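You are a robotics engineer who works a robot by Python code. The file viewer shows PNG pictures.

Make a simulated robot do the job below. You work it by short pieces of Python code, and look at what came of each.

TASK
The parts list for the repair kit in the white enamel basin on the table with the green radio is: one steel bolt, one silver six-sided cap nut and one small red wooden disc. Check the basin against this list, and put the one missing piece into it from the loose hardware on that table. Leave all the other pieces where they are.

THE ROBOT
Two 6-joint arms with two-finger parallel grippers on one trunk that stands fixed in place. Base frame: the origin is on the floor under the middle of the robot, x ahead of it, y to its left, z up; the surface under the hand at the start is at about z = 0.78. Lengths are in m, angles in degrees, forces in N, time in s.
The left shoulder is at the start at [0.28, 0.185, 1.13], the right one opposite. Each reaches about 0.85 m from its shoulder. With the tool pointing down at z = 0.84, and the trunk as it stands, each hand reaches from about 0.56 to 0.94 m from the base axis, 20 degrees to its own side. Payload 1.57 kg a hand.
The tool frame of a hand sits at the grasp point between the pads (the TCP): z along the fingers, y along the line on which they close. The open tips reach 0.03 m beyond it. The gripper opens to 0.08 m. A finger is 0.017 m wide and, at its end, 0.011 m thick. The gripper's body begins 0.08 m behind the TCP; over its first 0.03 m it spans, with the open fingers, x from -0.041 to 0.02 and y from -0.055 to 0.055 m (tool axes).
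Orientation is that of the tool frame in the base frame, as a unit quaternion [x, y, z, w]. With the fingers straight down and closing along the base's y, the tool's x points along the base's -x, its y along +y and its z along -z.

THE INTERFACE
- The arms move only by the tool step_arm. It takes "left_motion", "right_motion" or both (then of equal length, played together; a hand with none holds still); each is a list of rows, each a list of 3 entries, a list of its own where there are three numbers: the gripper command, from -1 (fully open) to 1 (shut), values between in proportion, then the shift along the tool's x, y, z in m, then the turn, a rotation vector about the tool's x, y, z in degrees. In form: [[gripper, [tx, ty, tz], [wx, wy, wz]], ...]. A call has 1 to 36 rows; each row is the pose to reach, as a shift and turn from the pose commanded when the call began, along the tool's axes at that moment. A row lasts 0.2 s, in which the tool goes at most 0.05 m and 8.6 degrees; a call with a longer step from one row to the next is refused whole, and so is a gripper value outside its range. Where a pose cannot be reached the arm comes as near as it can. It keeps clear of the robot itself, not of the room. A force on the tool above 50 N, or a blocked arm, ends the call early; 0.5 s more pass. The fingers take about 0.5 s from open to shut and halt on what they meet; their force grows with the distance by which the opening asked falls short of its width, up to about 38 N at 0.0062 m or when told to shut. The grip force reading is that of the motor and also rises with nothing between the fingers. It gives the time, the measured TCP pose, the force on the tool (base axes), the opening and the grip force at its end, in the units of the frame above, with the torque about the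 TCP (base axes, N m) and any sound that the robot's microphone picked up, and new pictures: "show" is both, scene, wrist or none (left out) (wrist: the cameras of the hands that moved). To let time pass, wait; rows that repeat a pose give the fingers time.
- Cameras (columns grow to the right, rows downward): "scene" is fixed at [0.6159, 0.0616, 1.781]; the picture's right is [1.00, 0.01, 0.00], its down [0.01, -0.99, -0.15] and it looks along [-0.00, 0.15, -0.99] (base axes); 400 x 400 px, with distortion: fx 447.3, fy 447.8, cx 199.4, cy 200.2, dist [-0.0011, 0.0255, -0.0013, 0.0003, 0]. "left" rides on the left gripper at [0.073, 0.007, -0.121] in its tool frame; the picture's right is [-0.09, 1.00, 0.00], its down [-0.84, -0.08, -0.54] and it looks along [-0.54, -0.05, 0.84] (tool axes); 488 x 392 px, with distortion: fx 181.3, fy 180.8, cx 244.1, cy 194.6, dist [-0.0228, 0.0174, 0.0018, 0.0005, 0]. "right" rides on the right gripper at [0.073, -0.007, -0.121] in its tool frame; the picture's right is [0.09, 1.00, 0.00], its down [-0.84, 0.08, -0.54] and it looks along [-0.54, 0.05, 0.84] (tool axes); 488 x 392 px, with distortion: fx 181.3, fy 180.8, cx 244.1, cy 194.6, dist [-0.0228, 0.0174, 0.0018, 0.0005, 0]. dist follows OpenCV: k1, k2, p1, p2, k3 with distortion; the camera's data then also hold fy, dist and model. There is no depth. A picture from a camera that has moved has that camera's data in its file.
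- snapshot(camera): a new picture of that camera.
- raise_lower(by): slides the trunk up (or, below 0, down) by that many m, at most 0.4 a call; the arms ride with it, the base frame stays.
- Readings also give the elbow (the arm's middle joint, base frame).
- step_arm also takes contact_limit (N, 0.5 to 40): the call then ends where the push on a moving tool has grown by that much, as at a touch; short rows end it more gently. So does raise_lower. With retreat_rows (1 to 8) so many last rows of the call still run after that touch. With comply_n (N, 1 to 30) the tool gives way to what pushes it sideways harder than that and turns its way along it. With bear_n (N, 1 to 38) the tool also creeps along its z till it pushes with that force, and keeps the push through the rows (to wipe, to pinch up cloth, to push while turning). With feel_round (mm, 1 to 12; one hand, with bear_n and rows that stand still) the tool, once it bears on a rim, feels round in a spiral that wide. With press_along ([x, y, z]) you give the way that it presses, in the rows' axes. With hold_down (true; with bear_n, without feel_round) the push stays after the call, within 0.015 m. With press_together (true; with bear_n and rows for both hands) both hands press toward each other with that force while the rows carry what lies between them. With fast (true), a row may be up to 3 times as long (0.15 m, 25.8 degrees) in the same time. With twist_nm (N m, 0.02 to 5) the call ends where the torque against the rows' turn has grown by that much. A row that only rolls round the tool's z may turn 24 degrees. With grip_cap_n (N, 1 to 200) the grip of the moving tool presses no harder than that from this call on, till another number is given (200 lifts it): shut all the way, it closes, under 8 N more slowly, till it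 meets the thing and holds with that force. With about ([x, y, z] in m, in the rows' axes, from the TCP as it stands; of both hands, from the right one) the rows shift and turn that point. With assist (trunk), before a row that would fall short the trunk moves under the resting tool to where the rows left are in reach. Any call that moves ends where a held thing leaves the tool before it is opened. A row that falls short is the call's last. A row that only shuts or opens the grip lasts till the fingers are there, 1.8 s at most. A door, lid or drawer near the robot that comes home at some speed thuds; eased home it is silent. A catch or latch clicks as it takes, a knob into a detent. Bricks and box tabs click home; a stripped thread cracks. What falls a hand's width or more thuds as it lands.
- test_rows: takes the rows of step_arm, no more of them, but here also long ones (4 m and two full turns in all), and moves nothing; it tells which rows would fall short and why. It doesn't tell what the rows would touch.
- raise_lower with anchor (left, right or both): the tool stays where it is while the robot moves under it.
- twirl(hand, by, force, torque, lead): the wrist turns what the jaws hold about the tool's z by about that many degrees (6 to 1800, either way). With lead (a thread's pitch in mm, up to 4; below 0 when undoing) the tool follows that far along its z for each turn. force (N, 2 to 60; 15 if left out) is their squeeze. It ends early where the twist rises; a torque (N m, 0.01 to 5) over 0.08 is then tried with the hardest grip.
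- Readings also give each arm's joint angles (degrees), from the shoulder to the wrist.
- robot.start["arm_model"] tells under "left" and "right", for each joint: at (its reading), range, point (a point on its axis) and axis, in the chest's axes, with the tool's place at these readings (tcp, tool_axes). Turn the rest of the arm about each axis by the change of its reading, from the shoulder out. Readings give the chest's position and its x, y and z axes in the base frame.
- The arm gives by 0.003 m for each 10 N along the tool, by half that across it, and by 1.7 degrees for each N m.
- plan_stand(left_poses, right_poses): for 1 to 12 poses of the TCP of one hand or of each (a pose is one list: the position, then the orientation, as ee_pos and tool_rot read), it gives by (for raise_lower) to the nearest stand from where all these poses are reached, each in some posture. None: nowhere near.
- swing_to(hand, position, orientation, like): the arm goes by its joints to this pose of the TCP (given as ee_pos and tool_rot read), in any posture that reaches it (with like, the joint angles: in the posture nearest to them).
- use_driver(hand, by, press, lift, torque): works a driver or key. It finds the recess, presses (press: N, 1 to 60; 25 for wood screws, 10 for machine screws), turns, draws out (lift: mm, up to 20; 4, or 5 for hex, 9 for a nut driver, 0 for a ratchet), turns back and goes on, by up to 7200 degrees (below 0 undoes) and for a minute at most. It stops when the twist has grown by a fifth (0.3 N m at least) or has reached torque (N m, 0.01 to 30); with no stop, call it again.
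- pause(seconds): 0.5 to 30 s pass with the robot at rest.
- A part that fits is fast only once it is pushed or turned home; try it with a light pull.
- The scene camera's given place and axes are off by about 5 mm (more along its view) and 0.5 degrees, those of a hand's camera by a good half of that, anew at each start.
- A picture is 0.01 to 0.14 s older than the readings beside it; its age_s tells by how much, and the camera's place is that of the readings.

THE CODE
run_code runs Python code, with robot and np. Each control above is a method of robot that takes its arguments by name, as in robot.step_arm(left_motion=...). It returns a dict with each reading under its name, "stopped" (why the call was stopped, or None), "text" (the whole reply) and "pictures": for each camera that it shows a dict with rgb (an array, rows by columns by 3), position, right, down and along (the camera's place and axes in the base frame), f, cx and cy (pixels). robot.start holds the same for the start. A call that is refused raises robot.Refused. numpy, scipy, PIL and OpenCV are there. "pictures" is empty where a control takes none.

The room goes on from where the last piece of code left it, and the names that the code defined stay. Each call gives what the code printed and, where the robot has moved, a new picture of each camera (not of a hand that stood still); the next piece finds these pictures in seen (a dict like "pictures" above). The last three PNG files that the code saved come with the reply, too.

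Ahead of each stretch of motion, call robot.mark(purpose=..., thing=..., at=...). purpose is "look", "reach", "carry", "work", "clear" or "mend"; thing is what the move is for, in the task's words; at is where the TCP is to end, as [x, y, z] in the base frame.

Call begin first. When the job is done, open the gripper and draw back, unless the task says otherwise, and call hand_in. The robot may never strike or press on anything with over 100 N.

Request:
begin()

```text
The code runs in /workdir/runs/start0.
time_s: 0.0
left_ee_pos: [0.5013, 0.3459, 1.236]
left_tool_rot: [0.001, 1.0, 0.0, 0.0]
left_contact_force: [0.8, 0.2, -0.5]
left_ft_torque: [-0.03, -0.01, 0.01]
left_opening: 0.0797
left_finger_force: 0.1
left_joint angles: [36.0, -9.6, 0.0, 106.1, 0.0, 83.5, -36.0]
left_elbow: [0.2644, 0.1718, 1.4613]
right_ee_pos: [0.6008, -0.1186, 1.1065]
right_tool_rot: [0.0, 1.0, 0.001, 0.0]
right_contact_force: [-0.8, 0.4, 0.3]
right_ft_torque: [0.0, 0.01, 0.04]
right_opening: 0.0799
right_finger_force: 0.1
right_joint angles: [-11.9, 4.5, 0.0, 117.4, 0.0, 58.2, 11.9]
right_elbow: [0.3386, -0.1728, 1.454]
trunk travel left (down, up): [-0.725, 0.265]
chest position: [0.2803, 0.0006, 1.1288]
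chest axes: [[1.0, 0.0002, -0.0001], [-0.0002, 1.0, 0.0], [0.0001, 0.0, 1.0]]
at 0 s; pictures: scene, right, left
```

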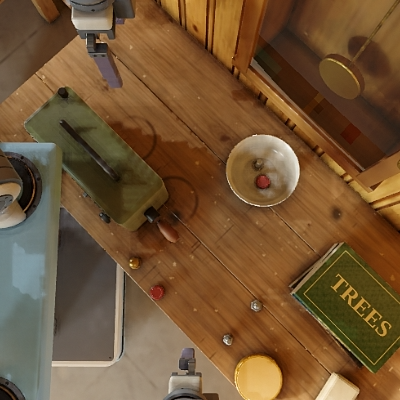

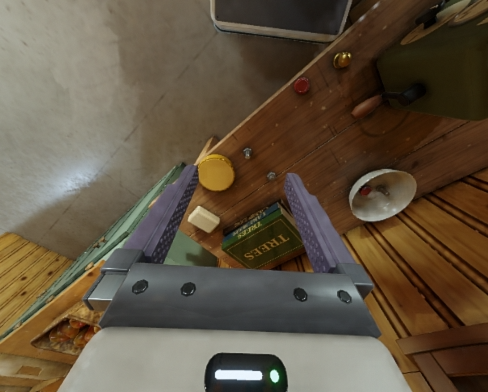

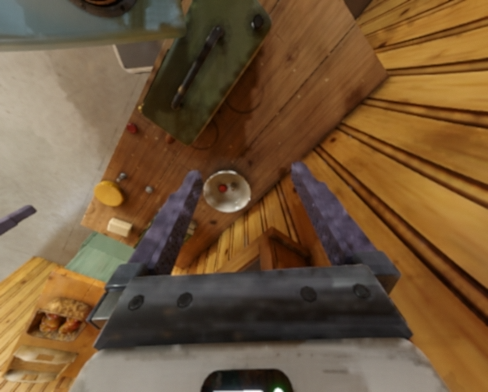

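```python
from PIL import Image
import cv2
P=robot.start['pictures']
for k,v in P.items():
    print(k,{a:b for a,b in v.items() if a!='rgb'})
def crop(rgb,box,s,name):
    im=Image.fromarray(rgb).crop(box); im=im.resize((im.width*s,im.height*s),Image.BICUBIC); im.save(name)
crop(P['scene']['rgb'],(215,125,315,225),9,'a.png')
crop(P['scene']['rgb'],(100,230,300,400),5,'b.png')
crop(P['right']['rgb'],(190,30,430,240),5,'c.png')
print(robot.start.keys())
```

```text
scene {'position': array([0.6159, 0.0616, 1.781 ]), 'right': array([1.    , 0.0052, 0.    ]), 'down': array([ 0.0052, -0.9893, -0.1457]), 'along': array([-8.000e-04,  1.457e-01, -9.893e-01]), 'f': 447.3, 'cx': 199.4, 'cy': 200.2, 'fy': 447.8, 'dist': array([-0.0011,  0.0255, -0.0013,  0.0003,  0.    ]), 'model': 'radial', 'age_s': 0.055}
right {'position': array([ 0.527 , -0.1235,  1.2266]), 'right': array([-9.270e-02,  9.957e-01, -9.000e-04]), 'down': array([0.8373, 0.0784, 0.541 ]), 'along': array([ 0.5388,  0.0494, -0.841 ]), 'f': 181.3, 'cx': 244.1, 'cy': 194.6, 'fy': 180.8, 'dist': array([-0.0228,  0.0174,  0.0018,  0.0005,  0.    ]), 'model': 'radial', 'age_s': 0.036}
left {'position': array([0.4288, 0.3525, 1.3582]), 'right': array([0.0904, 0.9959, 0.0014]), 'down': array([ 0.8371, -0.0768,  0.5417]), 'along': array([ 0.5395, -0.0479, -0.8405]), 'f': 181.3, 'cx': 244.1, 'cy': 194.6, 'fy': 180.8, 'dist': array([-0.0228,  0.0174,  0.0018,  0.0005,  0.    ]), 'model': 'radial', 'age_s': 0.041}
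dict_keys(['stopped', 'text', 'time_s', 'left_ee_pos', 'left_tool_rot', 'left_contact_force', 'left_ft_torque', 'left_opening', 'left_finger_force', 'left_joint angles', 'left_elbow', 'right_ee_pos', 'right_tool_rot', 'right_contact_force', 'right_ft_torque', 'right_opening', 'right_finger_force', 'right_joint angles', 'right_elbow', 'trunk travel left (down, up)', 'chest position', 'chest axes', 'pictures', 'arm_model'])
at 0 s; pictures: a.png, b.png, c.png
```

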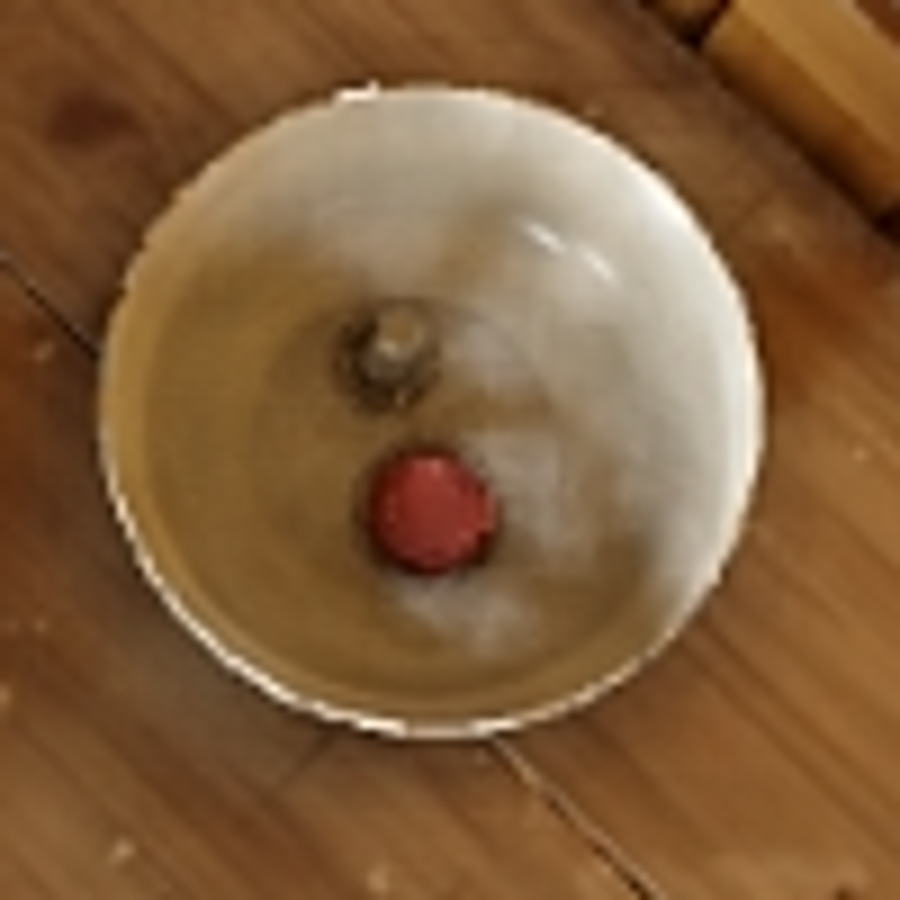

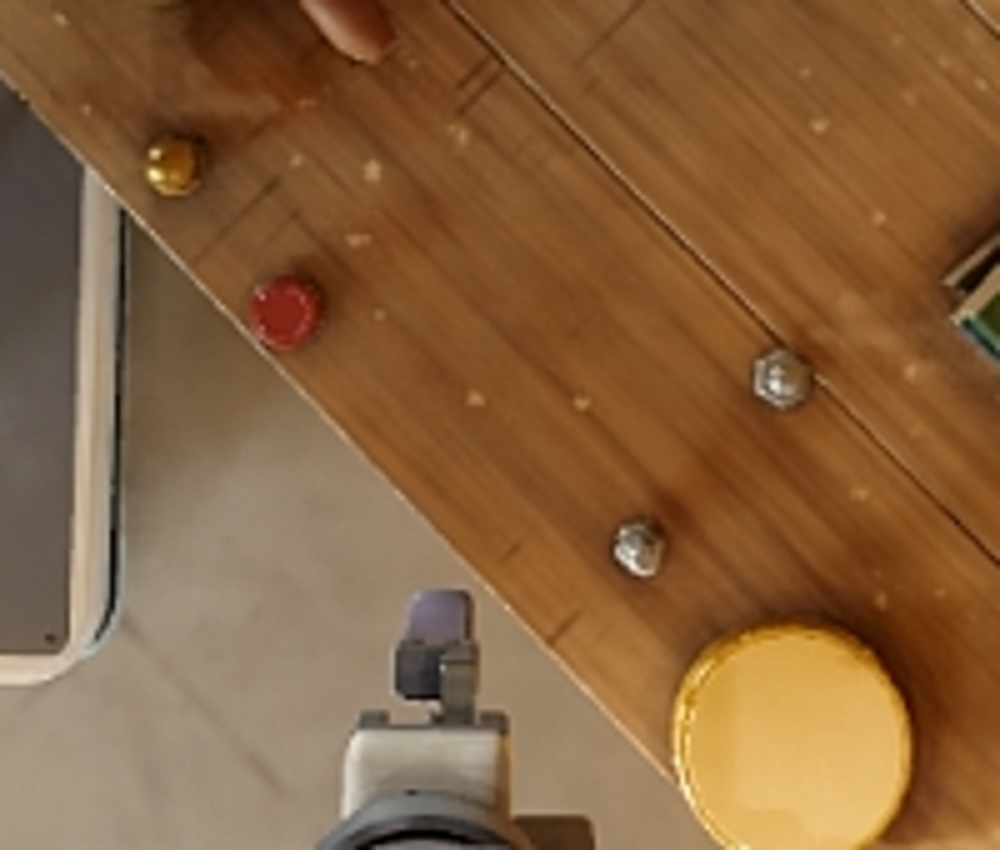

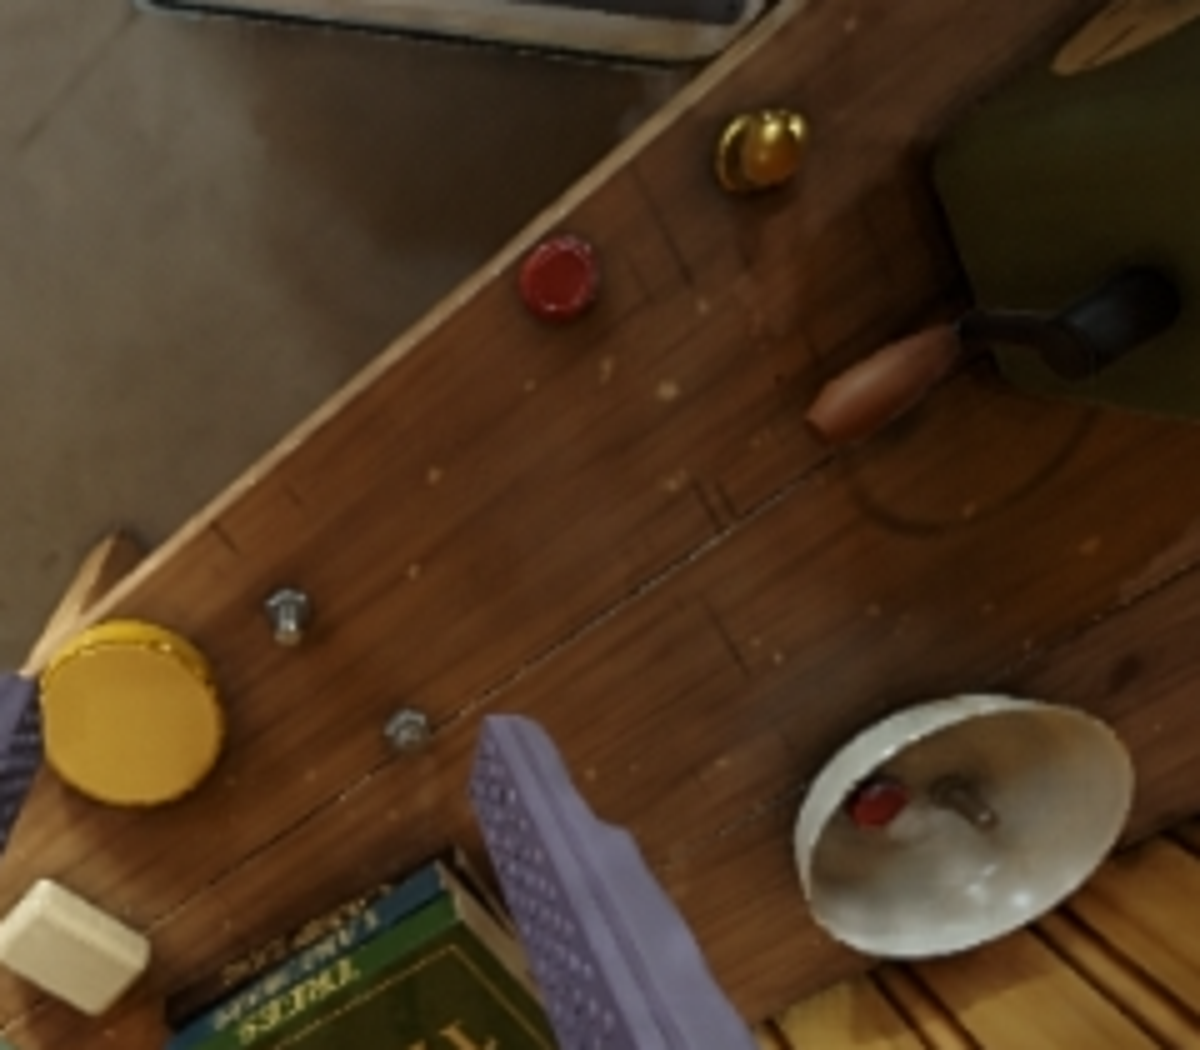

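```python
from scipy.spatial.transform import Rotation as R
def ray(c,u,v):
    K=np.array([[c['f'],0,c['cx']],[0,c['fy'],c['cy']],[0,0,1]])
    x,y=cv2.undistortPoints(np.array([[[u,v]]],float),K,np.array(c['dist']))[0,0]
    d=x*np.array(c['right'])+y*np.array(c['down'])+np.array(c['along'])
    return np.array(c['position']),d/np.linalg.norm(d)
def atz(c,u,v,z):
    o,d=ray(c,u,v); return o+d*(z-o[2])/d[2]
def tri(*obs):
    A=np.zeros((3,3));b=np.zeros(3);rs=[ray(*o) for o in obs]
    for o,d in rs:
        M=np.eye(3)-np.outer(d,d);A+=M;b+=M@o
    p=np.linalg.solve(A,b)
    return p,[round(float(np.linalg.norm(np.cross(p-o,d))),4) for o,d in rs]
def proj(c,p):
    q=np.array(p)-np.array(c['position']); q=np.array([q@c['right'],q@c['down'],q@c['along']])
    K=np.array([[c['f'],0,c['cx']],[0,c['fy'],c['cy']],[0,0,1]])
    return cv2.projectPoints(q[None],np.zeros(3),np.zeros(3),K,np.array(c['dist']))[0][0,0]
S,Rr,L=P['scene'],P['right'],P['left']
def sb(x,y): return (S,100+x/5-.5,230+y/5-.5)
def rb(x,y): return (Rr,190+x/5-.5,30+y/5-.5)
print('nut',tri(sb(782,378),rb(407,731)))
print('bolt',tri(sb(638,548),rb(288,612)))
print('disc',tri(sb(285,313),rb(560,280)))
print('knob',tri(sb(174,165),rb(765,150)))
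print('spot',tri(sb(372,171),rb(668,390)))
print('spot',tri(sb(476,399),rb(434,475)))
print('spot',tri(sb(582,403),rb(414,572)))
print('basin disc',tri((S,215+433/9-.5,125+513/9-.5),rb(878,805)))
crop(S['rgb'],(215,290,275,350),15,'a.png')
crop(Rr['rgb'],(235,138,285,188),18,'b.png')
crop(L['rgb'],(90,110,270,230),6,'c.png')
print(robot.start['arm_model'])
```

```text
nut (array([ 0.74309043, -0.02581621,  0.77686066]), [0.0044, 0.0044])
bolt (array([ 0.67926709, -0.0979526 ,  0.78266113]), [0.0049, 0.0049])
disc (array([0.52356281, 0.00301007, 0.7660217 ]), [0.0031, 0.0031])
knob (array([0.47319256, 0.06860778, 0.77824351]), [0.002, 0.002])
spot (array([0.56174445, 0.06550887, 0.76403353]), [0.0035, 0.0035])
spot (array([ 0.60924059, -0.03535483,  0.76668983]), [0.004, 0.004])
spot (array([ 0.6559129 , -0.03699987,  0.77156784]), [0.0044, 0.0044])
basin disc (array([0.76137624, 0.25042092, 0.78248676]), [0.0035, 0.0035])
{'left': {'at': [35.97, -9.57, 0.0, 106.1, -0.01, 83.47, -35.96], 'range': [[-112.0, 112.0], [-18.0, 155.0], [0.0, 0.0], [2.0, 147.0], [-164.0, 164.0], [-115.0, 115.0], [-172.0, 172.0]], 'point': [[-0.0001, 0.185, -0.0999], [-0.0001, 0.185, 0.0001], [-0.0134, 0.1754, 0.0973], [-0.016, 0.1734, 0.33], [0.0622, 0.2302, 0.3547], [0.2216, 0.3458, 0.3322], [0.2216, 0.3459, 0.2622]], 'axis': [[-0.0001, 0.0, 1.0], [-0.5873, 0.8094, 0.0], [0.0, 0.0, 0.0], [-0.5873, 0.8094, 0.0], [-0.8041, -0.5835, 0.1137], [-0.5873, 0.8094, 0.0001], [0.0, -0.0001, 1.0]], 'slides': [False, False, False, False, False, False, False], 'tcp': [0.2216, 0.3459, 0.1072], 'tool_axes': [[-1.0, -0.0001, 0.0], [-0.0001, 1.0, 0.0001], [0.0, 0.0001, -1.0]]}, 'right': {'at': [-11.9, 4.47, 0.0, 117.37, -0.01, 58.15, 11.89], 'range': [[-112.0, 112.0], [-18.0, 155.0], [0.0, 0.0], [2.0, 147.0], [-164.0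, 164.0], [-115.0, 115.0], [-172.0, 172.0]], 'point': [[-0.0001, -0.185, -0.0999], [-0.0001, -0.185, 0.0001], [0.0074, -0.1834, 0.0984], [0.0596, -0.1725, 0.325], [0.1554, -0.1523, 0.3059], [0.3201, -0.1175, 0.2014], [0.3201, -0.1175, 0.1314]], 'axis': [[0.0001, 0.0, -1.0], [-0.2062, 0.9785, 0.0], [0.0, 0.0, 0.0], [-0.2062, 0.9785, 0.0], [0.8313, 0.1752, -0.5275], [-0.2063, 0.9785, -0.0001], [0.0002, 0.0, -1.0]], 'slides': [False, False, False, False, False, False, False], 'tcp': [0.3202, -0.1175, -0.0236], 'tool_axes': [[-1.0, -0.0002, -0.0002], [-0.0002, 1.0, 0.0], [0.0002, 0.0, -1.0]]}}
at 0 s; pictures: a.png, b.png, c.png
```

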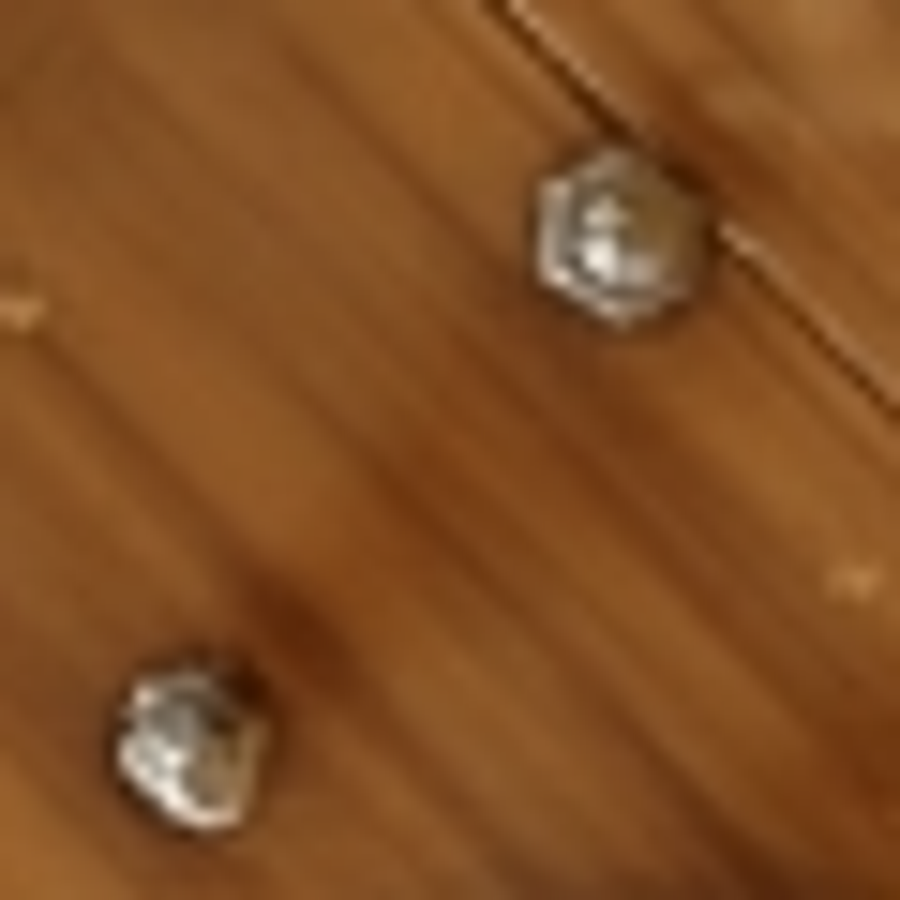

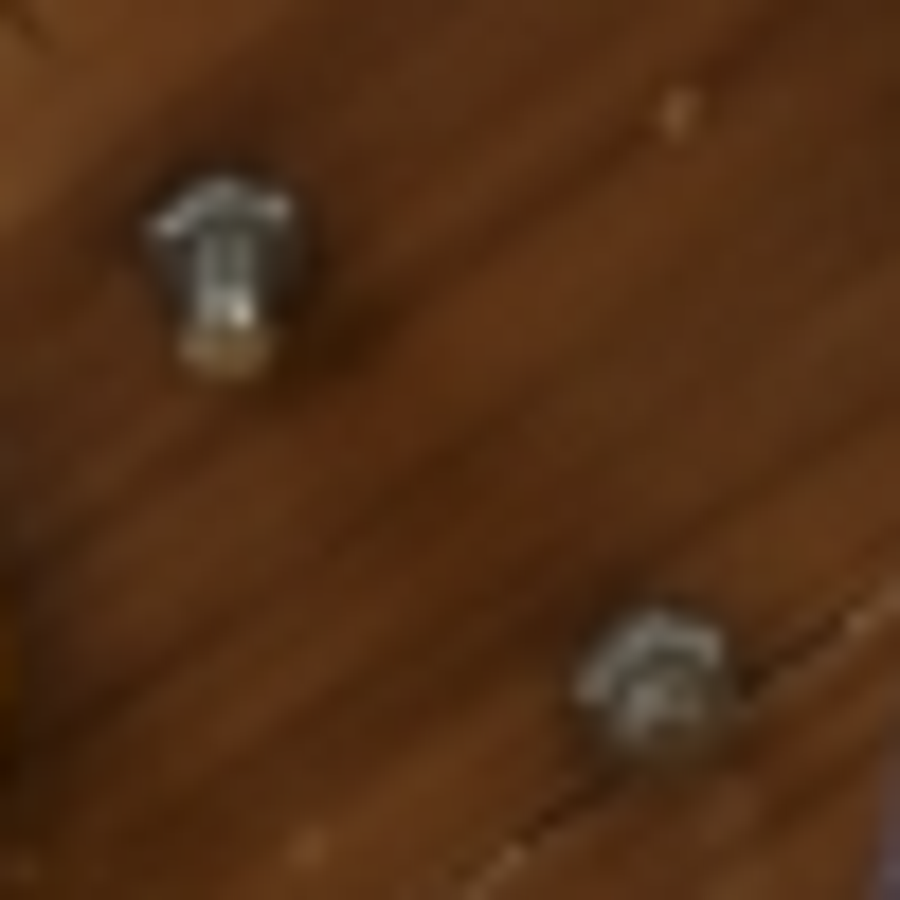

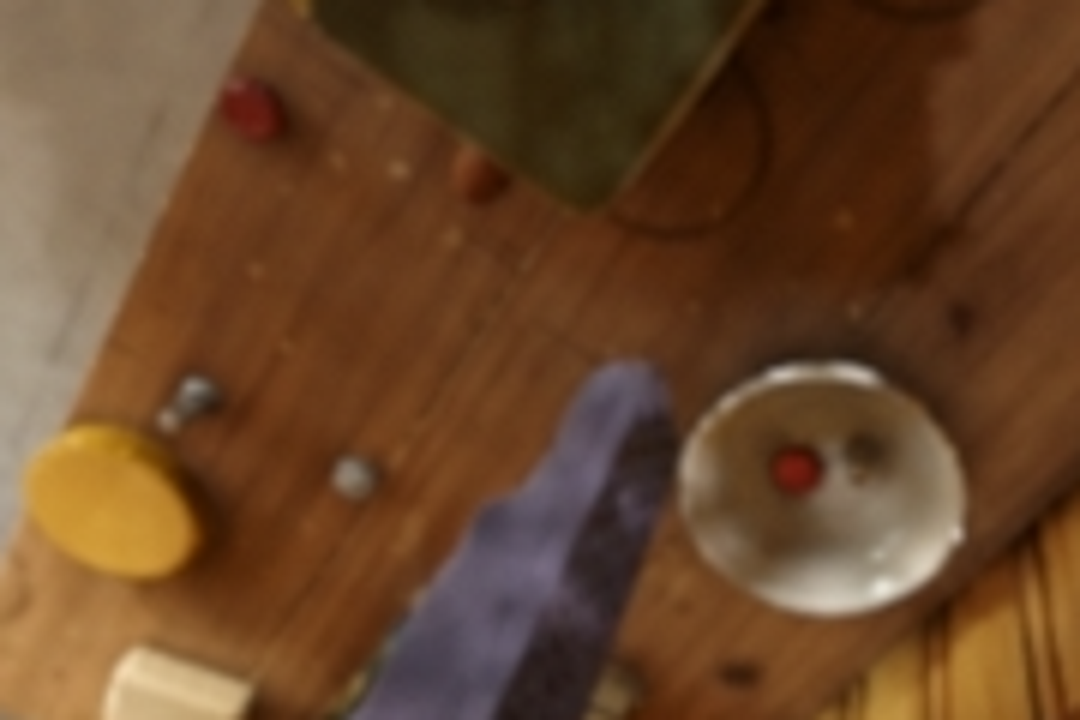

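```python
from scipy.optimize import least_squares
def lb(x,y): return (L,90+x/6-.5,110+y/6-.5)
def sa(x,y): return (S,215+x/9-.5,125+y/9-.5)
print('nut 3',tri(sb(782,378),rb(407,731),lb(354,477)))
print('nut RL',tri(rb(407,731),lb(354,477)))
print('spot RL',tri(rb(668,390),lb(399,168)), tri(rb(434,475),lb(255,270)),tri(rb(414,572),lb(288,345)))
print('disc RL',tri(rb(878,805),lb(796,469)),tri(sa(433,513),rb(878,805),lb(796,469)))
rim=[sa(432,86),sa(765,415),sa(432,742),sa(99,415),sa(195,185),sa(665,178),sa(668,645),sa(200,648),
     rb(1135,775),rb(1010,697),rb(900,957),rb(806,890),rb(1050,915),
     lb(680,478),lb(966,500),lb(835,615),lb(815,362)]
def res(p):
    return [np.linalg.norm(atz(*o,p[2])[:2]-p[:2])-p[3] for o in rim]
s=least_squares(res,[.77,.27,.83,.08]);print(s.x,np.round(s.fun,4))
for z in (0.775,0.785):
  print('floor',atz(*sa(400,450),z),atz(*sa(255,450),z),'bolt',atz(*sa(388,362),z),'disc',atz(*sa(433,513),z))
def Rdown(yaw,lean=None):
    return R.from_euler('z',yaw,degrees=True)*R.from_quat([0,1,0,0])
for yaw in (-30,30):
    poses=[[0.743,-0.026,0.80]+list(Rdown(yaw).as_quat()),[0.785,0.275,0.81]+list(Rdown(yaw).as_quat()),[0.785,0.275,0.92]+list(Rdown(yaw).as_quat())]
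    print(yaw,'L',robot.plan_stand(left_poses=poses)['text'])
    print(yaw,'R',robot.plan_stand(right_poses=poses)['text'])
```

```text
nut 3 (array([ 0.73950052, -0.02729465,  0.78677854]), [0.0057, 0.0043, 0.0023])
nut RL (array([ 0.74078055, -0.03095964,  0.78496789]), [0.0013, 0.0013])
spot RL (array([0.56205584, 0.05906136, 0.77581062]), [0.0021, 0.0021]) (array([ 0.6085889 , -0.04008717,  0.77812422]), [0.0018, 0.0018]) (array([ 0.65534884, -0.04118099,  0.77686645]), [0.0023, 0.0023])
disc RL (array([0.75923531, 0.24291159, 0.78838119]), [0.0018, 0.0018]) (array([0.75849465, 0.24582919, 0.78900399]), [0.0052, 0.0035, 0.0032])
[0.75290782 0.26575683 0.83148682 0.08138084] [ 0.0014 -0.0027 -0.0031  0.0002  0.0005  0.0007 -0.0045 -0.0011 -0.0056
  0.0009  0.0014  0.0024  0.0014  0.002  -0.0016  0.0038  0.0039]
floor [0.7512576  0.26991886 0.775     ] [0.71433162 0.26973927 0.775     ] bolt [0.74850671 0.29279347 0.775     ] disc [0.75941765 0.25366107 0.775     ]
floor [0.74991209 0.26784809 0.785     ] [0.71335318 0.2676703  0.785     ] bolt [0.74718856 0.29049533 0.785     ] disc [0.75799103 0.25175191 0.785     ]
-30 L by: 0.0
-30 R by: None
30 L by: 0.0
30 R by: None
at 0 s; pictures: scene
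```

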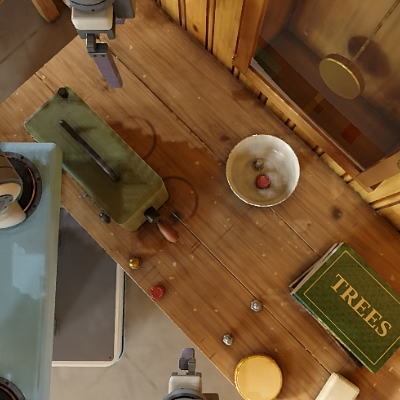

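```python
cur={'p':np.array(robot.start['left_ee_pos']),'R':R.from_quat(robot.start['left_tool_rot']),'g':-1.0}
def G(w): return float(np.clip(1-2*w/0.08,-1,1))
def mkrows(ps,Rs,gs):
    Ri=cur['R'].inv()
    return [[float(g),[float(x) for x in Ri.apply(p-cur['p'])],[float(x) for x in (Ri*r).as_rotvec(degrees=True)]] for p,r,g in zip(ps,Rs,gs)]
def path(ctrl,Rt,g,n):
    # Bezier through control points, eased by arc length
    pts=np.array([cur['p']]+[np.array(c,float) for c in ctrl])
    def bez(t):
        q=pts.copy()
        while len(q)>1: q=(1-t)*q[:-1]+t*q[1:]
        return q[0]
    T=np.linspace(0,1,400);C=np.array([bez(t) for t in T]);s=np.r_[0,np.cumsum(np.linalg.norm(np.diff(C,axis=0),axis=1))];s/=s[-1]
    u=np.arange(1,n+1)/n; e=0.5*(u+(1-np.cos(np.pi*u))/2)*0.5+0.5*(1-np.cos(np.pi*u))/2
    ps=[bez(np.interp(x,s,T)) for x in e]
    rv=(cur['R'].inv()*Rt).as_rotvec()
    Rs=[cur['R']*R.from_rotvec(rv*x) for x in e]
    gs=[cur['g']+(g-cur['g'])*x for x in e]
    return ps,Rs,gs
def go(ps,Rs,gs,**k):
    r=robot.step_arm(left_motion=mkrows(ps,Rs,gs),**k)
    if r['stopped']: cur.update(p=np.array(r['left_ee_pos']),R=R.from_quat(r['left_tool_rot']),g=gs[-1])
    else: cur.update(p=np.array(ps[-1]),R=Rs[-1],g=gs[-1])
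    print(r['text']); return r
pl=path([[0.66,0.12,1.17],[0.741,-0.030,1.0],[0.741,-0.030,0.875]],Rdown(-30),G(0.05),20)
print(np.round(pl[0],3))
print(robot.test_rows(left_motion=mkrows(*pl))['text'])
```

```text
[[ 0.507  0.338  1.234]
 [ 0.516  0.325  1.23 ]
 [ 0.528  0.308  1.224]
 [ 0.542  0.287  1.216]
 [ 0.558  0.263  1.206]
 [ 0.576  0.236  1.193]
 [ 0.596  0.207  1.178]
 [ 0.616  0.177  1.16 ]
 [ 0.636  0.146  1.139]
 [ 0.655  0.115  1.116]
 [ 0.673  0.086  1.09 ]
 [ 0.69   0.058  1.062]
 [ 0.704  0.034  1.033]
 [ 0.717  0.013  1.003]
 [ 0.726 -0.003  0.974]
 [ 0.733 -0.016  0.947]
 [ 0.737 -0.024  0.922]
 [ 0.74  -0.028  0.901]
 [ 0.741 -0.03   0.885]
 [ 0.741 -0.03   0.875]]
every row is in reach
at 0 s; pictures: scene
```

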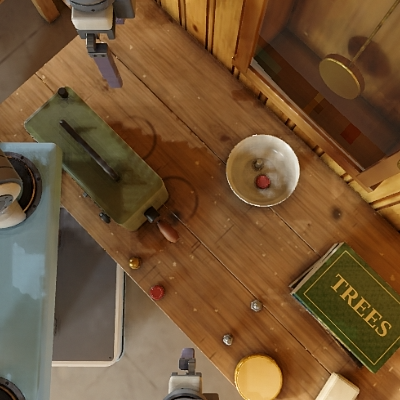

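```python
robot.mark(purpose="reach",thing="silver six-sided cap nut",at=[0.741,-0.030,0.875])
r1=go(*pl,show="both")
L1=r1['pictures']['left'];print({a:b for a,b in L1.items() if a!='rgb'})
print(proj(L1,[0.741,-0.030,0.785]))
crop(L1['rgb'],(170,100,320,250),6,'a.png')
R1=robot.snapshot(camera='right')['pictures']['right']
crop(R1['rgb'],(220,120,340,240),8,'b.png')
```

```text
time_s: 4.9
left_ee_pos: [0.741, -0.0304, 0.8769]
left_tool_rot: [0.258, 0.966, 0.001, 0.001]
left_contact_force: [-0.3, 0.2, -0.2]
left_ft_torque: [-0.01, -0.03, 0.0]
left_opening: 0.0504
left_finger_force: 0.1
left_joint angles: [-25.0, 54.2, 0.0, 83.6, -0.2, 42.3, -4.7]
left_elbow: [0.5395, 0.0637, 1.2934]
right_ee_pos: [0.6009, -0.1186, 1.1064]
right_tool_rot: [0.0, 1.0, 0.001, 0.0]
right_contact_force: [-0.3, -0.3, 0.6]
right_ft_torque: [0.04, -0.02, -0.05]
right_opening: 0.0799
right_finger_force: 0.0
right_joint angles: [-11.9, 4.5, 0.0, 117.4, 0.0, 58.1, 11.9]
right_elbow: [0.3386, -0.1728, 1.454]
left joints allow a turn about the tool's z of: [160.0, -170.0]
trunk travel left (down, up): [-0.725, 0.265]
chest position: [0.2804, 0.0005, 1.1288]
chest axes: [[1.0, 0.0, -0.0001], [0.0, 1.0, 0.0], [0.0001, 0.0, 1.0]]
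{'position': array([0.6823, 0.0124, 0.9985]), 'right': array([0.5776, 0.8163, 0.0027]), 'down': array([ 0.6854, -0.4868,  0.5415]), 'along': array([ 0.4434, -0.3109, -0.8407]), 'f': 181.3, 'cx': 244.1, 'cy': 194.6, 'fy': 180.8, 'dist': array([-0.0228,  0.0174,  0.0018,  0.0005,  0.    ]), 'model': 'radial', 'age_s': 0.035}
[243.04495087 149.47162579]
at 5 s; pictures: scene, left, a.png, b.png
```

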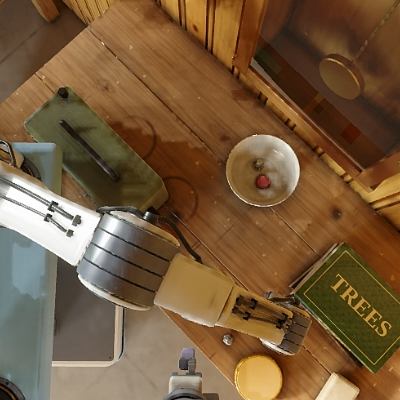

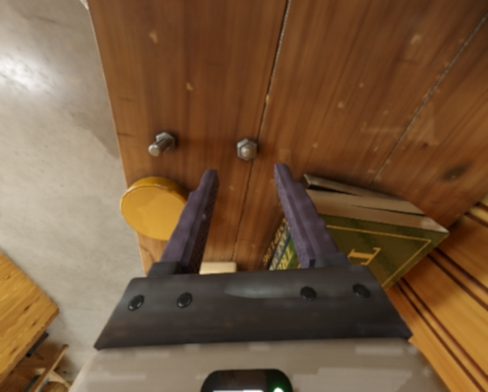

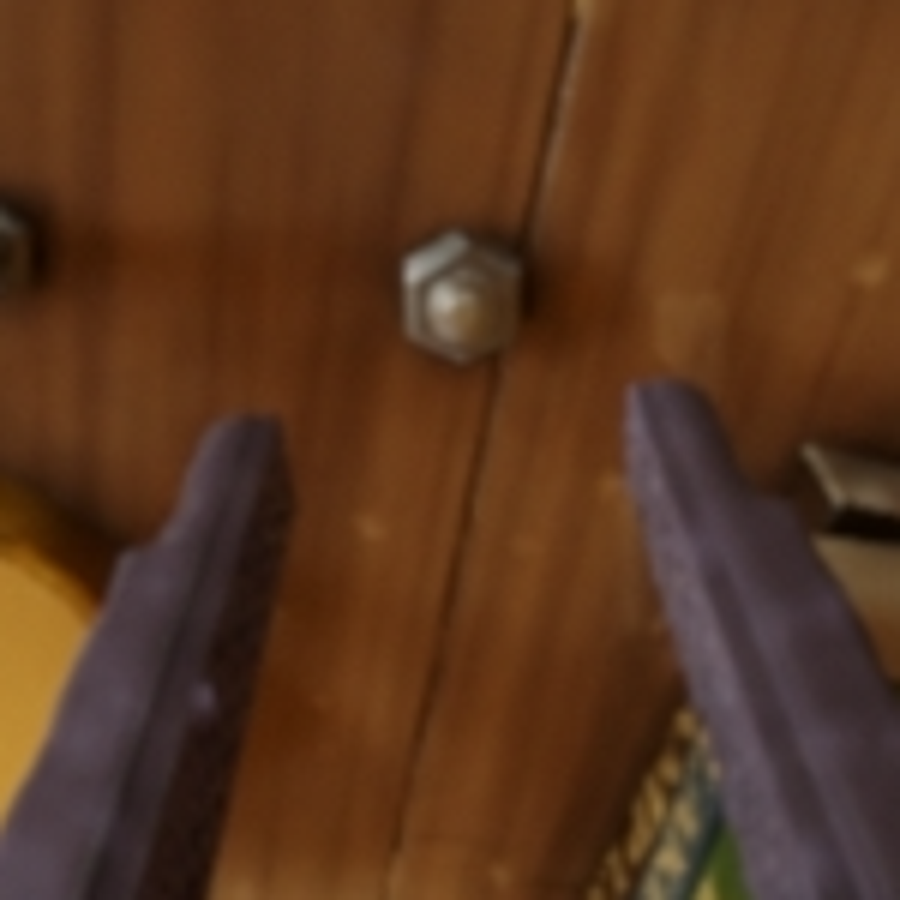

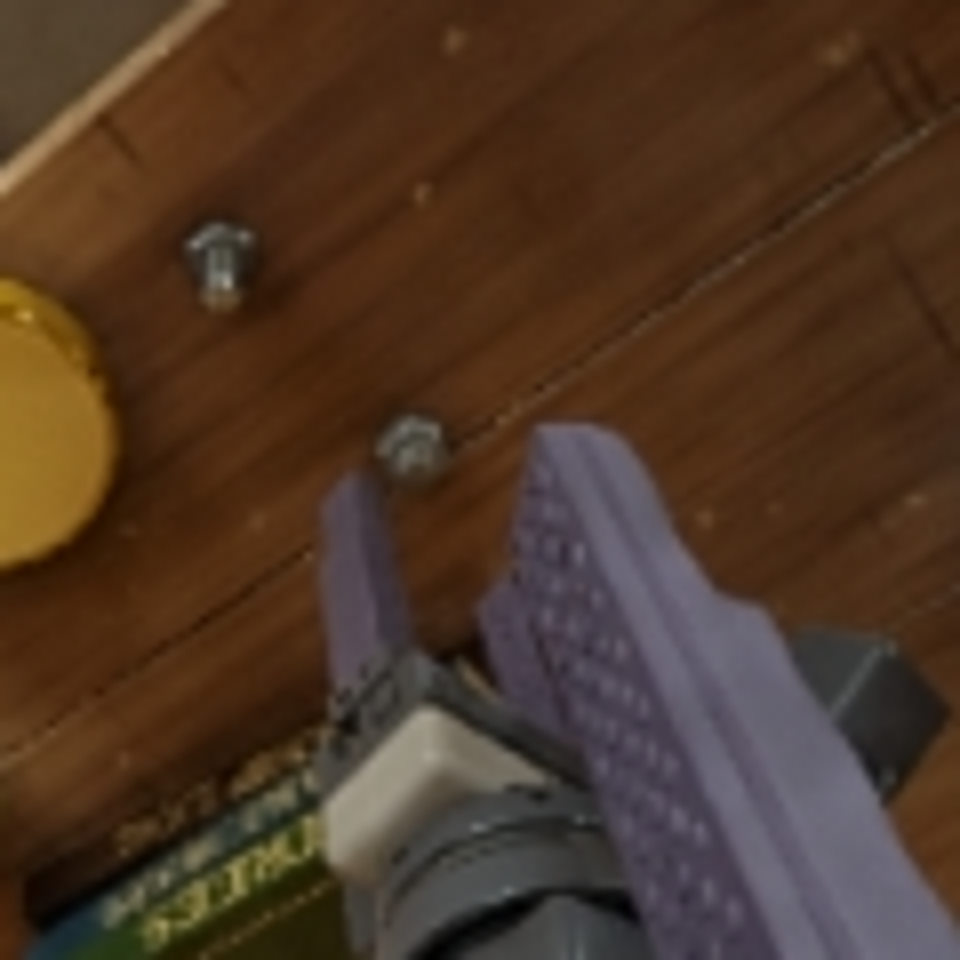

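```python
def l1(x,y): return (L1,170+x/6-.5,100+y/6-.5)
p=np.array(r1['left_ee_pos']);Rm=R.from_quat(r1['left_tool_rot'])
for sy in (-1,1):
    for tx in (0.006,0,-0.006): print(sy,tx,(proj(L1,p+Rm.apply([tx,sy*0.0252,0.03]))+.5-[170,100])*6)
print('nut',tri(l1(462,297),rb(407,731)),tri(l1(462,297),lb(354,477)),tri(l1(462,297),rb(407,731),lb(354,477)))
for z in (0.78,0.785,0.79): print(atz(*l1(462,297),z))
crop(L1['rgb'],(130,10,390,170),4,'a.png')
crop(L1['rgb'],(228,130,266,168),24,'b.png')
print(proj(L1,[0.6086,-0.040,0.777]),proj(L1,[0.6553,-0.0412,0.777]),proj(L1,[0.562,0.059,0.777]))
```

```text
-1 0.006 [269.66455509 412.83186063]
-1 0 [276.64960961 448.18152087]
-1 -0.006 [283.38405248 482.22972229]
1 0.006 [602.62141142 383.79330119]
1 0 [603.33350245 420.2511542 ]
1 -0.006 [604.0131872  455.34657117]
nut (array([ 0.7464368 , -0.02840923,  0.77487801]), [0.0007, 0.0007]) (array([ 0.73919787, -0.02648952,  0.78983943]), [0.0026, 0.0026]) (array([ 0.74185699, -0.02941012,  0.78411723]), [0.0033, 0.0014, 0.0027])
[ 0.7443676 -0.0271558  0.78     ]
[ 0.74294729 -0.02625063  0.785     ]
[ 0.74152698 -0.02534546  0.79      ]
[153.28275818  42.02107313] [187.73019593  89.30965103] [ 188.22340299 -197.94589589]
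at 5 s; pictures: a.png, b.png
```

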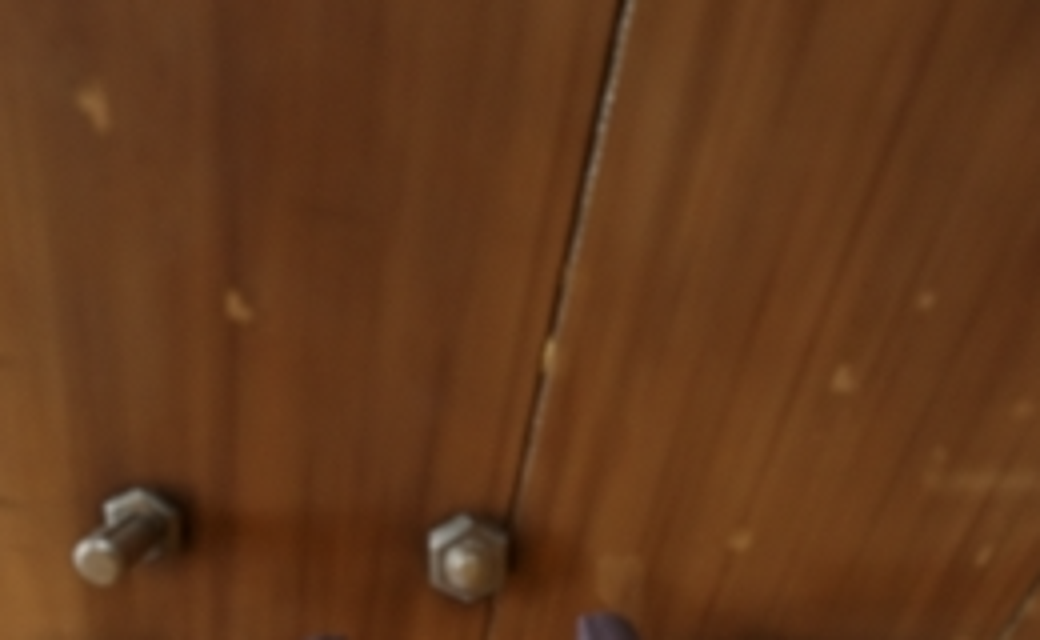

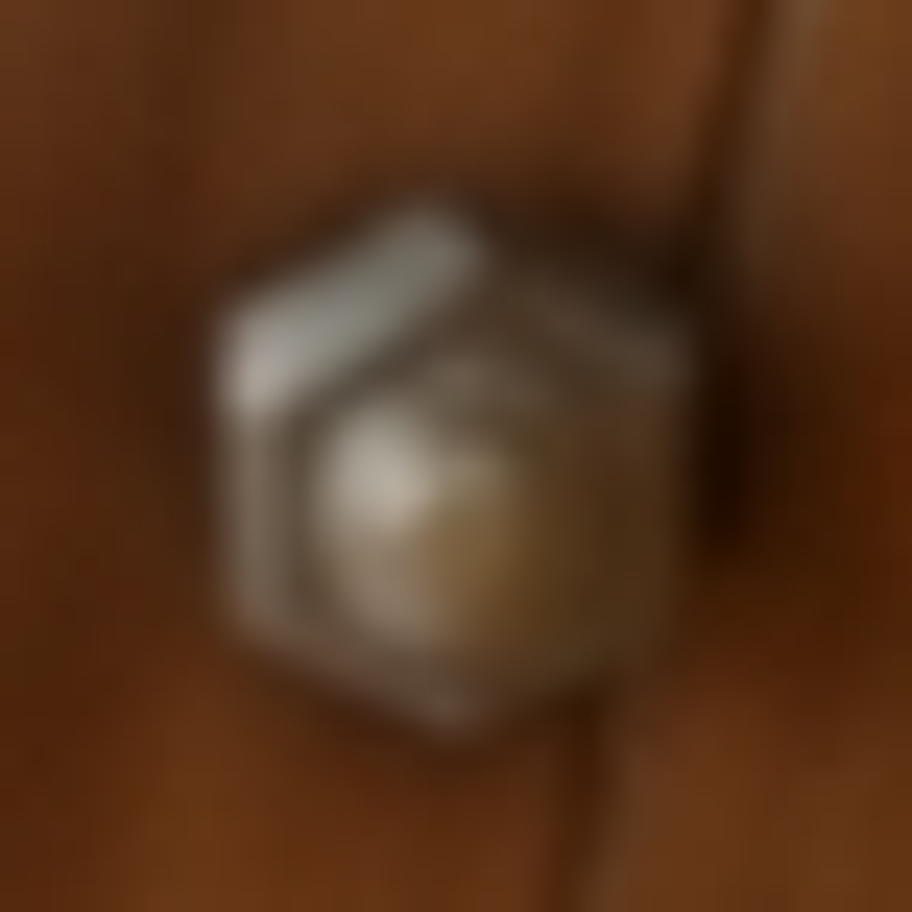

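```python
def l1a(x,y): return (L1,130+x/4-.5,10+y/4-.5)
def r1b(x,y): return (R1,220+x/8-.5,120+y/8-.5)
print(tri(l1a(95,106),lb(255,270)),tri(l1a(95,106),r1b(455,40)),tri(l1a(95,106),r1b(455,40),lb(255,270)))
print(tri(l1a(238,305),lb(288,345)),tri(l1a(238,305),r1b(421,193)),tri(l1a(238,305),r1b(421,193),lb(288,345)))
print(tri(l1a(740,541),r1b(705,518)),tri(l1a(843,379),r1b(915,500)))
for sy in (-1,1): print((proj(R1,p+Rm.apply([0,sy*0.03,0.03]))+.5-[220,120])*8)
```

```text
(array([ 0.60634677, -0.03677858,  0.7810483 ]), [0.0013, 0.0013]) (array([ 0.60849677, -0.03791887,  0.78009464]), [0.0026, 0.0026]) (array([ 0.60766371, -0.03832396,  0.77967614]), [0.0025, 0.0029, 0.0016])
(array([ 0.65300999, -0.03849345,  0.7786681 ]), [0.0014, 0.0014]) (array([ 0.65535401, -0.03965253,  0.77655697]), [0.0024, 0.0024]) (array([ 0.65449367, -0.04011195,  0.77692655]), [0.0024, 0.0028, 0.0018])
(array([0.71817012, 0.02855869, 0.89226952]), [0.014, 0.014]) (array([0.67491025, 0.03002737, 0.96632522]), [0.0199, 0.0199])
[361.15266987 488.40096836]
[512.75078685 587.31563937]
at 5 s; pictures: none, as the robot has not moved
```

```python
robot.mark(purpose="reach",thing="silver six-sided cap nut",at=[0.7425,-0.0285,0.811])
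r2=go(*path([[0.7425,-0.0285,0.85],[0.7425,-0.0285,0.811]],Rdown(-32),G(0.042),7),show="wrist")
L2=r2['pictures']['left']
crop(L2['rgb'],(185,120,305,240),8,'a.png')
R2=robot.snapshot(camera='right')['pictures']['right']
crop(R2['rgb'],(240,150,310,220),13,'b.png')
```

```text
time_s: 7.0
left_ee_pos: [0.7439, -0.0278, 0.8128]
left_tool_rot: [0.274, 0.962, 0.002, -0.002]
left_contact_force: [0.6, 1.0, 0.2]
left_ft_torque: [-0.02, -0.01, 0.01]
left_opening: 0.0424
left_finger_force: 0.0
left_joint angles: [-24.8, 62.5, 0.0, 80.8, -0.2, 36.8, -7.0]
left_elbow: [0.5582, 0.0533, 1.248]
right_ee_pos: [0.6009, -0.1186, 1.1064]
right_tool_rot: [0.0, 1.0, 0.001, 0.0]
right_contact_force: [0.2, -0.5, -0.3]
right_ft_torque: [-0.01, 0.02, -0.02]
right_opening: 0.0799
right_finger_force: 0.0
right_joint angles: [-11.9, 4.5, 0.0, 117.4, 0.0, 58.1, 11.9]
right_elbow: [0.3386, -0.1728, 1.454]
left joints allow a turn about the tool's z of: [160.0, -180.0]
trunk travel left (down, up): [-0.725, 0.265]
chest position: [0.2804, 0.0005, 1.1288]
chest axes: [[1.0, 0.0, -0.0001], [0.0, 1.0, 0.0], [0.0001, 0.0, 1.0]]
at 7 s; pictures: scene, left, a.png, b.png
```

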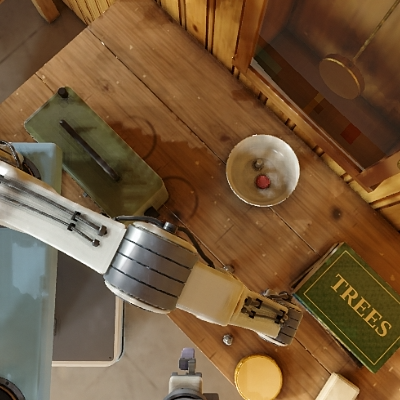

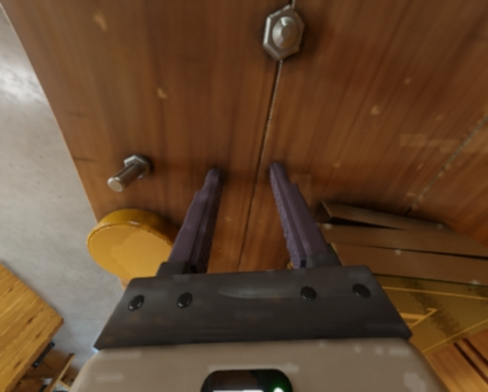

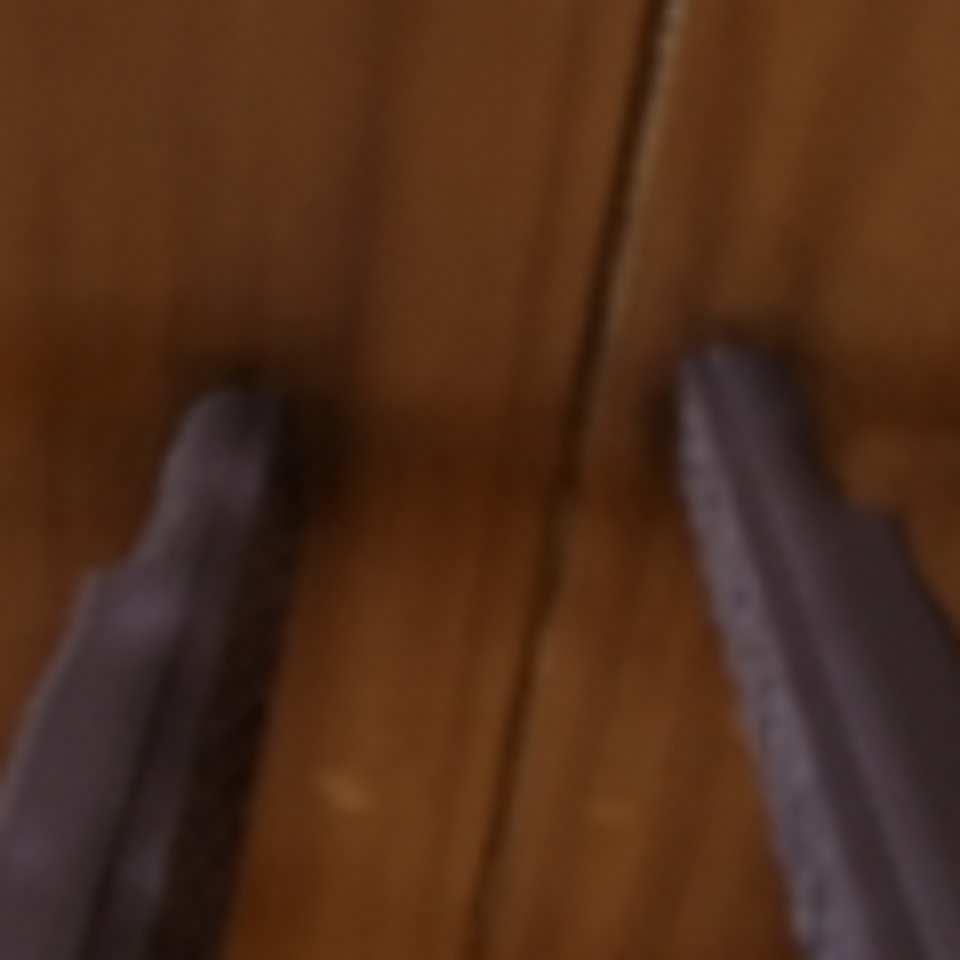

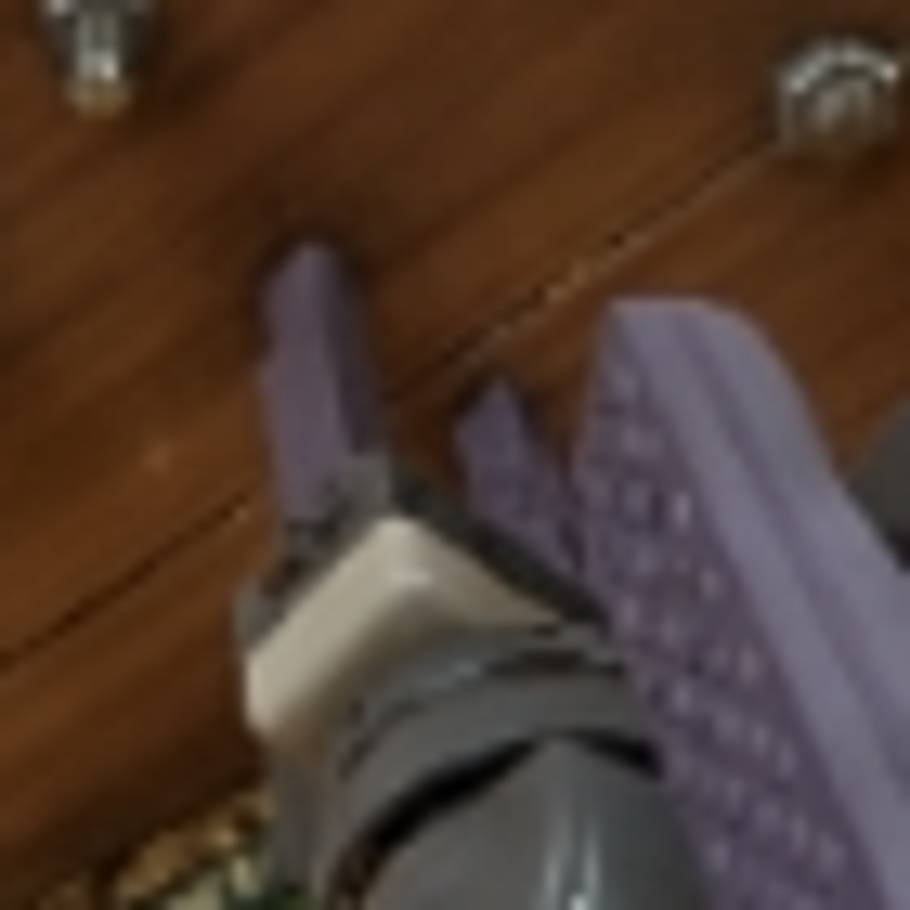

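```python
a=robot.snapshot(camera='left');L3=a['pictures']['left']
S3=robot.snapshot(camera='scene')['pictures']['scene']
R3=robot.snapshot(camera='right')['pictures']['right']
print(a.get('time_s'),{k:v for k,v in L3.items() if k!='rgb'})
Image.fromarray(np.hstack([L2['rgb'][0:80,243:323],L3['rgb'][0:80,243:323]])).resize((1600,800),Image.BICUBIC).save('a.png')
crop(R3['rgb'],(190,30,430,240),5,'b.png')
crop(S3['rgb'],(100,130,320,370),4,'c.png')
print(tri((L2,283,35),(R2,240+838/13-.5,150+98/13-.5)))
```

```text
None {'position': array([0.6836, 0.0158, 0.9351]), 'right': array([6.038e-01, 7.971e-01, 7.000e-04]), 'down': array([ 0.6707, -0.5084,  0.54  ]), 'along': array([ 0.4308, -0.3256, -0.8417]), 'f': 181.3, 'cx': 244.1, 'cy': 194.6, 'fy': 180.8, 'dist': array([-0.0228,  0.0174,  0.0018,  0.0005,  0.    ]), 'model': 'radial', 'age_s': 0.026}
(array([0.68040015, 0.04720486, 0.78491239]), [0.0029, 0.0029])
at 7 s; pictures: a.png, b.png, c.png
```

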